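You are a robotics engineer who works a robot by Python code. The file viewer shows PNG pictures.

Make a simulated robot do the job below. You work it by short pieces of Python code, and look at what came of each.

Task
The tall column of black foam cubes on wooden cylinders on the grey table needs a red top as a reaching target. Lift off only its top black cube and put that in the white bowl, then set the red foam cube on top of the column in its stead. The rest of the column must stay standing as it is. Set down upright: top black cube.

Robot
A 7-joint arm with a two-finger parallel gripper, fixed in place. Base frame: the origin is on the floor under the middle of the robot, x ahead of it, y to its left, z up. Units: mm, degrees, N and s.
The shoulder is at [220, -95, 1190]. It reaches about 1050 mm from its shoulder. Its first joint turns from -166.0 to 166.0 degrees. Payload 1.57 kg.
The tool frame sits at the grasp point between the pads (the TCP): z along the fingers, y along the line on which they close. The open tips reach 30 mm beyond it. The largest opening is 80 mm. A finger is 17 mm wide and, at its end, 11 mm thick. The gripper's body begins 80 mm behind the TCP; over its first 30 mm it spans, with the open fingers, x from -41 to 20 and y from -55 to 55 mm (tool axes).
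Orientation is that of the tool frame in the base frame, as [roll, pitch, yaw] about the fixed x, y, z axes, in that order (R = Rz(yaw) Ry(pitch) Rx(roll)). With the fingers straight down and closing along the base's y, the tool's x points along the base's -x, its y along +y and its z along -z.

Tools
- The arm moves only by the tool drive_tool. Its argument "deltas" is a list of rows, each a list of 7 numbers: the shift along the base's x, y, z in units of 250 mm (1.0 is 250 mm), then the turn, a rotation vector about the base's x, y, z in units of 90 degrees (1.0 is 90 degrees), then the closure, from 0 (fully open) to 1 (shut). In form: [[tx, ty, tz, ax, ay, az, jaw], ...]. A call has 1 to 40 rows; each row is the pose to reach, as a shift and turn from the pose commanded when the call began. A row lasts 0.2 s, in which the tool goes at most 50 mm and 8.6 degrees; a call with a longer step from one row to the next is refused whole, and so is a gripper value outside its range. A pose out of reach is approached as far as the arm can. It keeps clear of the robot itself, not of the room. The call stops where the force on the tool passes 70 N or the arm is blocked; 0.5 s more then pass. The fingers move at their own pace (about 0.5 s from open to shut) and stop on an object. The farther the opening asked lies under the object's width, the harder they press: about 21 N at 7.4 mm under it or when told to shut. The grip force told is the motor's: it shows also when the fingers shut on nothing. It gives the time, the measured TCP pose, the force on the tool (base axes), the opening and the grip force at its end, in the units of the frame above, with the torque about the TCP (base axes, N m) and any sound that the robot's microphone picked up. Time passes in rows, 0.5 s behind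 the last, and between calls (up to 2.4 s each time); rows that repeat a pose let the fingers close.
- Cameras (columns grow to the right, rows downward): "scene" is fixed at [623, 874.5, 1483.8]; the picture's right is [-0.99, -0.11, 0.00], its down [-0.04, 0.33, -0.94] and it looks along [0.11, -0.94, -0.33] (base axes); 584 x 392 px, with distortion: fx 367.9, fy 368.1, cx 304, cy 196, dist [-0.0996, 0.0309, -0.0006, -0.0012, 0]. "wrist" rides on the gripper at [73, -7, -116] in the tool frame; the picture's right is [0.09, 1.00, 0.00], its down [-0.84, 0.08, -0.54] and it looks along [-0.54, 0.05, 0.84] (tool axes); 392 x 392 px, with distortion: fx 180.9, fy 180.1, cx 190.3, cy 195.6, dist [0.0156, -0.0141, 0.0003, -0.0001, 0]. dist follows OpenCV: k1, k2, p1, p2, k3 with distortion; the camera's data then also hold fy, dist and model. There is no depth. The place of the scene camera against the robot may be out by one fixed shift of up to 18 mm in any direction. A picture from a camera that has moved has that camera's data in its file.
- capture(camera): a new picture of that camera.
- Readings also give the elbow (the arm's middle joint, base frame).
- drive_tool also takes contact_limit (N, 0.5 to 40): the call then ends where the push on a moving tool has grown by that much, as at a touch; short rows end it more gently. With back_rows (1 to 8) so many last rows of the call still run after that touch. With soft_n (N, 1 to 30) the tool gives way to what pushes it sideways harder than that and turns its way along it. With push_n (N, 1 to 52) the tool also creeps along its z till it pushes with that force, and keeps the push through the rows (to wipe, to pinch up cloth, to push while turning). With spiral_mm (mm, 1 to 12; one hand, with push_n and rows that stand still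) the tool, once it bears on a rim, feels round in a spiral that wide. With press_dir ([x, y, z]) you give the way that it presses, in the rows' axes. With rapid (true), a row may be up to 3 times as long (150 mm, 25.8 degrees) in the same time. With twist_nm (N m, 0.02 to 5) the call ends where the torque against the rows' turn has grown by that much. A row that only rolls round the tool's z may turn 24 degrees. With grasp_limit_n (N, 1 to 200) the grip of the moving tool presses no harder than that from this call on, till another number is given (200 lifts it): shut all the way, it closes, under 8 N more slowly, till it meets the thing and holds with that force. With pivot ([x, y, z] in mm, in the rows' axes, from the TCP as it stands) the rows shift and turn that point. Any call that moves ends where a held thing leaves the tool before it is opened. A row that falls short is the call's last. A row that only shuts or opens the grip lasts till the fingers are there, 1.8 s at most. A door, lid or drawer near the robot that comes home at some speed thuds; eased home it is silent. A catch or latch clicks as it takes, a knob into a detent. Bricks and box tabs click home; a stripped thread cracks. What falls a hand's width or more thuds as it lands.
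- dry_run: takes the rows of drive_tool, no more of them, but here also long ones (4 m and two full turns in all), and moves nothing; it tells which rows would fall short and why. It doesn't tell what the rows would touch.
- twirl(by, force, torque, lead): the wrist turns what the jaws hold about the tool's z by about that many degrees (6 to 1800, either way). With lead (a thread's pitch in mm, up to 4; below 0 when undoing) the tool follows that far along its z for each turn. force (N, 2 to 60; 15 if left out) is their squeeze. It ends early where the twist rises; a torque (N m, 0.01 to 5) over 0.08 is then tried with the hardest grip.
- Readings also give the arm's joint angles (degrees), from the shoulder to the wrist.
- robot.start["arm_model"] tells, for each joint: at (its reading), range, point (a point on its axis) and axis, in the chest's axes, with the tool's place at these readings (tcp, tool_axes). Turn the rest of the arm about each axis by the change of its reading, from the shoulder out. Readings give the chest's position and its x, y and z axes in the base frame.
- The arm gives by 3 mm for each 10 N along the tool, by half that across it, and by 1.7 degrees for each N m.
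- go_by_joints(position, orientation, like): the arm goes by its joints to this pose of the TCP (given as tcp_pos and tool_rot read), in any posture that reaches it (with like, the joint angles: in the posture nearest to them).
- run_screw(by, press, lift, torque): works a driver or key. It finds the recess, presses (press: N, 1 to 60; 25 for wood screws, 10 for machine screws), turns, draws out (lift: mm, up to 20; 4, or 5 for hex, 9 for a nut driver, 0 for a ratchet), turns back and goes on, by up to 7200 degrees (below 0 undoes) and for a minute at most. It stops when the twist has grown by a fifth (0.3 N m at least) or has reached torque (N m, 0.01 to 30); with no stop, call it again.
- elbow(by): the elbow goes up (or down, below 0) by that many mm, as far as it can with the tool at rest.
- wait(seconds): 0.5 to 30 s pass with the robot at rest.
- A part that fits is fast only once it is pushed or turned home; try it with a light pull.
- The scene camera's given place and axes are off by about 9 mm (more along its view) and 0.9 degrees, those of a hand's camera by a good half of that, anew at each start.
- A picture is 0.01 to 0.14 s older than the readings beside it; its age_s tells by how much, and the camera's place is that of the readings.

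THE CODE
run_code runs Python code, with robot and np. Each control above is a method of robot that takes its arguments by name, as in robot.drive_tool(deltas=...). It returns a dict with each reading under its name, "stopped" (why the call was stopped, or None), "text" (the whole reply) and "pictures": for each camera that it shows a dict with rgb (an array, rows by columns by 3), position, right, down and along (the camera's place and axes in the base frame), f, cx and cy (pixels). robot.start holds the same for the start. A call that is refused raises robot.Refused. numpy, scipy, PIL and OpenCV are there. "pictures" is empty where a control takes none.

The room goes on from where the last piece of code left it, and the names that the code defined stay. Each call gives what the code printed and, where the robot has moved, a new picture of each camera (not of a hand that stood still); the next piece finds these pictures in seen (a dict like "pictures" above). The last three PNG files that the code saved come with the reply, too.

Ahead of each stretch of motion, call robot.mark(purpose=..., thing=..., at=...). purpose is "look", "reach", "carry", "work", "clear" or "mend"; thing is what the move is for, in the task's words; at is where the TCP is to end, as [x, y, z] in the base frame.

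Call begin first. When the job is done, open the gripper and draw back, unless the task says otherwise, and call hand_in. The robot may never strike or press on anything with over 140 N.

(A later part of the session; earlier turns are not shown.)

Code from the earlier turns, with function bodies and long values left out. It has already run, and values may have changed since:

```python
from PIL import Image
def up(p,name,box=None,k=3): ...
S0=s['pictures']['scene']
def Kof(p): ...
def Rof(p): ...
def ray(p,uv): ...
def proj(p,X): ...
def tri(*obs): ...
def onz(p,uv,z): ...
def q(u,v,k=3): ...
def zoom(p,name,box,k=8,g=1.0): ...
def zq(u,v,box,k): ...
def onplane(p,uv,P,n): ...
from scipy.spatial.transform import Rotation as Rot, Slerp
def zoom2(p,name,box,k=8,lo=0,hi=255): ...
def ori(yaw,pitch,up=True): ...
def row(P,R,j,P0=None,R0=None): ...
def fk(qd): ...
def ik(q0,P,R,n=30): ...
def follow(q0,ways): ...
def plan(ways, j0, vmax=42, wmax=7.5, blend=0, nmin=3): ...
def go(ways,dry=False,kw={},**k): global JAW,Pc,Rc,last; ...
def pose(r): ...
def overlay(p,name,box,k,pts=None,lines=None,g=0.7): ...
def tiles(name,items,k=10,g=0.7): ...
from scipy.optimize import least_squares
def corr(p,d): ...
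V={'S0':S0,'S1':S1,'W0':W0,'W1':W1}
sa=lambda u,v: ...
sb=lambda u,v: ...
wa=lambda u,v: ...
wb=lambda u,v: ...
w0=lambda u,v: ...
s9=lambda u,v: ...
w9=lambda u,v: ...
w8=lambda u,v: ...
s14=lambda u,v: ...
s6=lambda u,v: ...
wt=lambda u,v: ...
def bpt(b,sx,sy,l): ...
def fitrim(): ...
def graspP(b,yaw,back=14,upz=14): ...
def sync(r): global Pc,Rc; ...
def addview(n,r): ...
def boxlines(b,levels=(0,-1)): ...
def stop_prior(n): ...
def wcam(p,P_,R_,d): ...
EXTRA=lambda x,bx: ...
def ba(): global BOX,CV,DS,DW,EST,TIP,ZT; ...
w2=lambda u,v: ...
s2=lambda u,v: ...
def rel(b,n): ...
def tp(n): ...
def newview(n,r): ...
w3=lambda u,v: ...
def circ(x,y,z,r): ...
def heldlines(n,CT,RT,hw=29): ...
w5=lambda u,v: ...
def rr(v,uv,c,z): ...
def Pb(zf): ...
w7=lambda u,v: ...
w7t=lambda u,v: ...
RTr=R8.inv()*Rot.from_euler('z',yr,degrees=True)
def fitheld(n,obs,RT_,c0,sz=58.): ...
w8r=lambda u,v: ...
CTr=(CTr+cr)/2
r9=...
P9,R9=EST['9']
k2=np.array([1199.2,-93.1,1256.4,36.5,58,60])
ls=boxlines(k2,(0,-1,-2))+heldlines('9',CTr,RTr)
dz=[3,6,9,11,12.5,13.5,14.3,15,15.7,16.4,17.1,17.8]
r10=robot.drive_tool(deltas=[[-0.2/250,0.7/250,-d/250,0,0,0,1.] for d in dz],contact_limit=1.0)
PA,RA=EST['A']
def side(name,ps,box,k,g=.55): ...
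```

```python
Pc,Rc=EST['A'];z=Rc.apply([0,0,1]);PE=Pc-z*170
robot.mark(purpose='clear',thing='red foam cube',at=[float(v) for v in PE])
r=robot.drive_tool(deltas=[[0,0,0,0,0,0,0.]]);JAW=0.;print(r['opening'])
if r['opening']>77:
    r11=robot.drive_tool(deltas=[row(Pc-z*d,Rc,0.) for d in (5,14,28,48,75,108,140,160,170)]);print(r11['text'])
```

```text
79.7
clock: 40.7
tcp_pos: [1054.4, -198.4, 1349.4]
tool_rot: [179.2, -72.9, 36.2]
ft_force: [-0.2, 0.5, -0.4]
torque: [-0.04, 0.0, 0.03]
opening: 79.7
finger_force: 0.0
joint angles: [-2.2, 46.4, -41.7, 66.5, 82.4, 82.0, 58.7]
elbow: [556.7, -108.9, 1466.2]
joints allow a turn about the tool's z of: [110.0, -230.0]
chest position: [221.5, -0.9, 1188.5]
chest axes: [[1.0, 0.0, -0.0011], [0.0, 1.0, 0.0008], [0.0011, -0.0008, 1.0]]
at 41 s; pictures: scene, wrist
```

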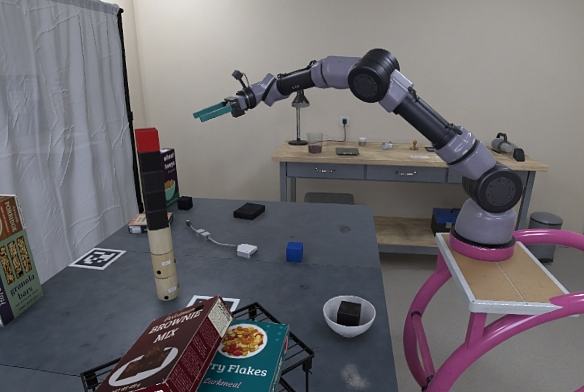

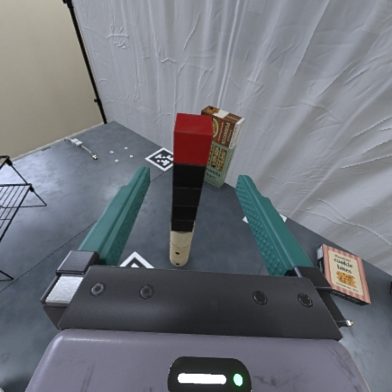

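```python
SF=robot.capture(camera='scene')['pictures']['scene']
side('a.png',[S0,SF],(115,115,205,315),5)
d=np.abs(SF['rgb'].astype(float)-S0['rgb']).mean(2);Image.fromarray(np.clip(d*5,0,255).astype(np.uint8)).resize((1168,784)).save('b.png')
wq=lambda u,v:zq(u,v,(100,55),11)
ob=[((1,1,1),wq(340,120)),((1,-1,1),wq(638,137)),((-1,1,1),wq(291,212)),((-1,-1,1),wq(612,232))]
def cube(x,c): return x[:3]+Rot.from_euler('xyz',x[3:],degrees=True).apply(np.array(c)*28.7)
f=least_squares(lambda x:np.concatenate([proj(CV['W7'],cube(x,c))[0]-uv for c,uv in ob]),[594,8,807,0,0,80]);print(f.x,f.fun)
overlay(corr(SF,DS),'c.png',(310,285,390,345),13,None,[cube(f.x,l) for l in boxlines([0,0,1,0,2,2])],g=.5)
```

```text
[593.71  -0.61 808.61  -0.69   0.28  80.66] [ 0.2  -0.06 -0.2   0.04 -0.16  0.05  0.16 -0.04]
at 41 s; pictures: a.png, b.png, c.png
```

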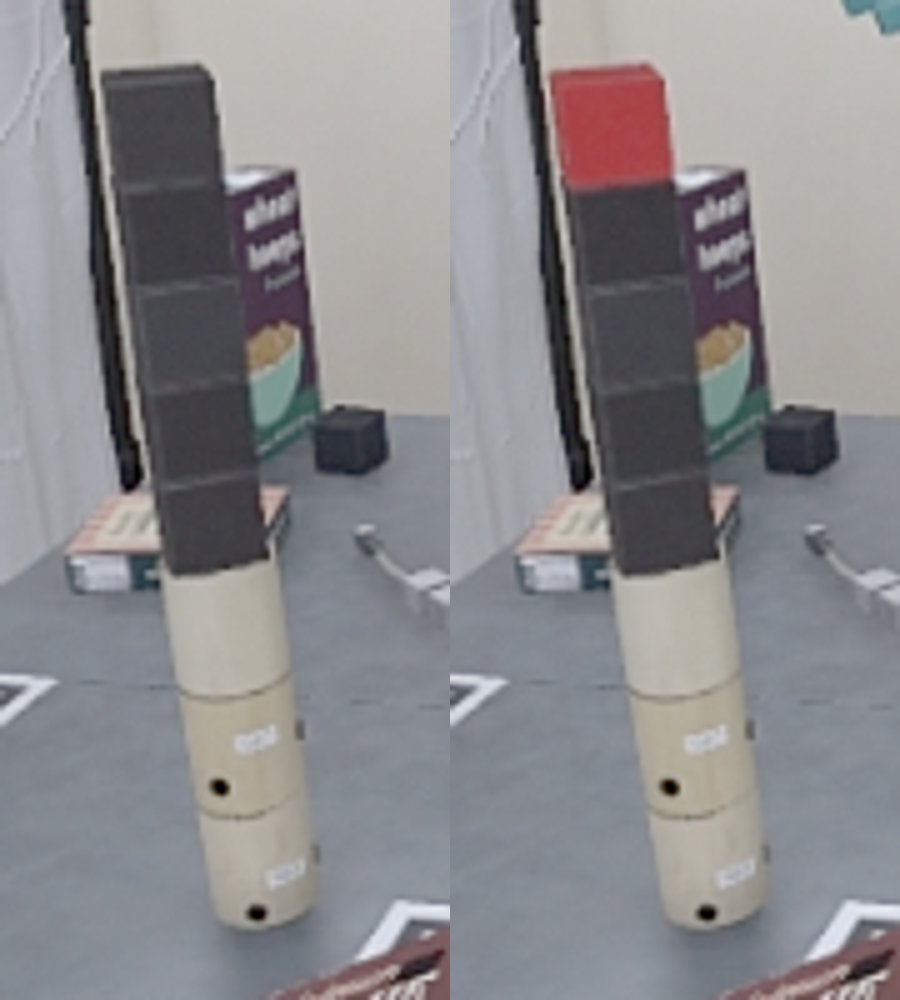

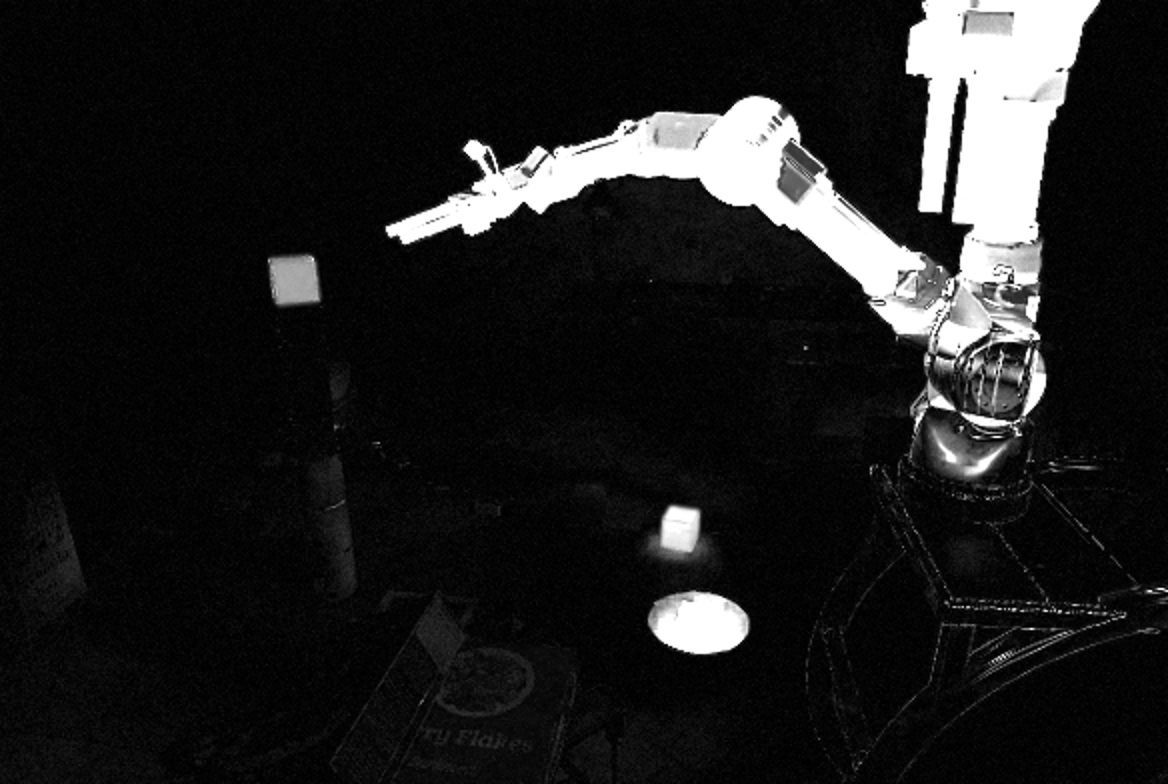

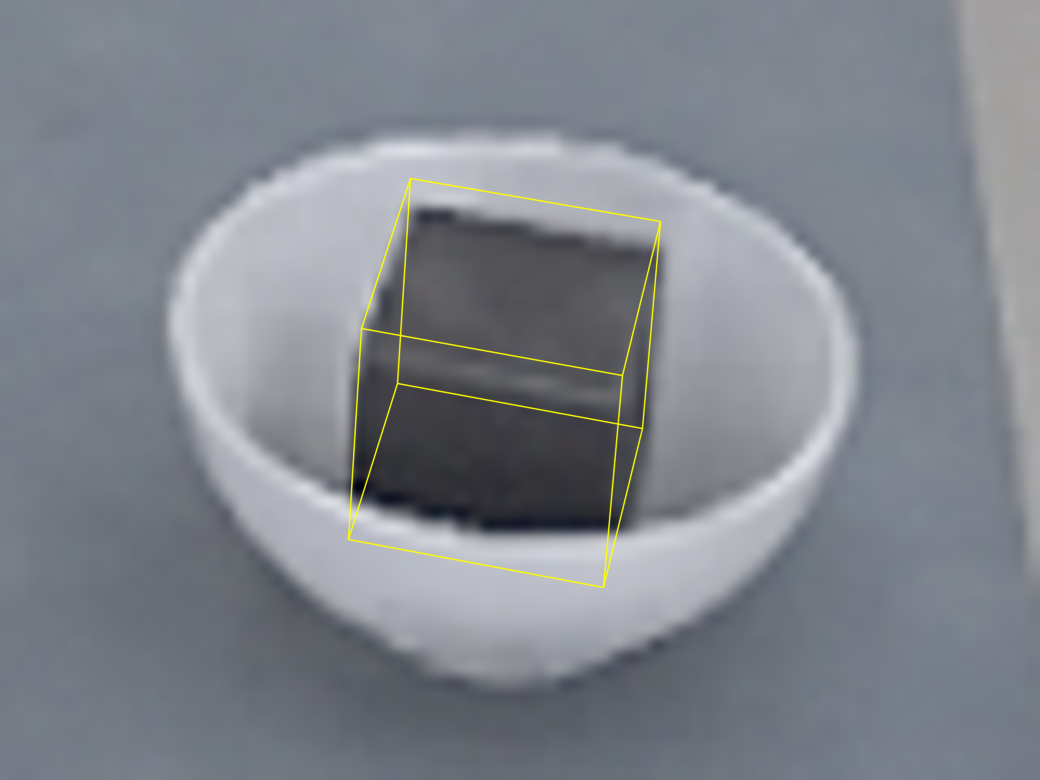

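Request:
hand_in()

```text
Handed in.
```

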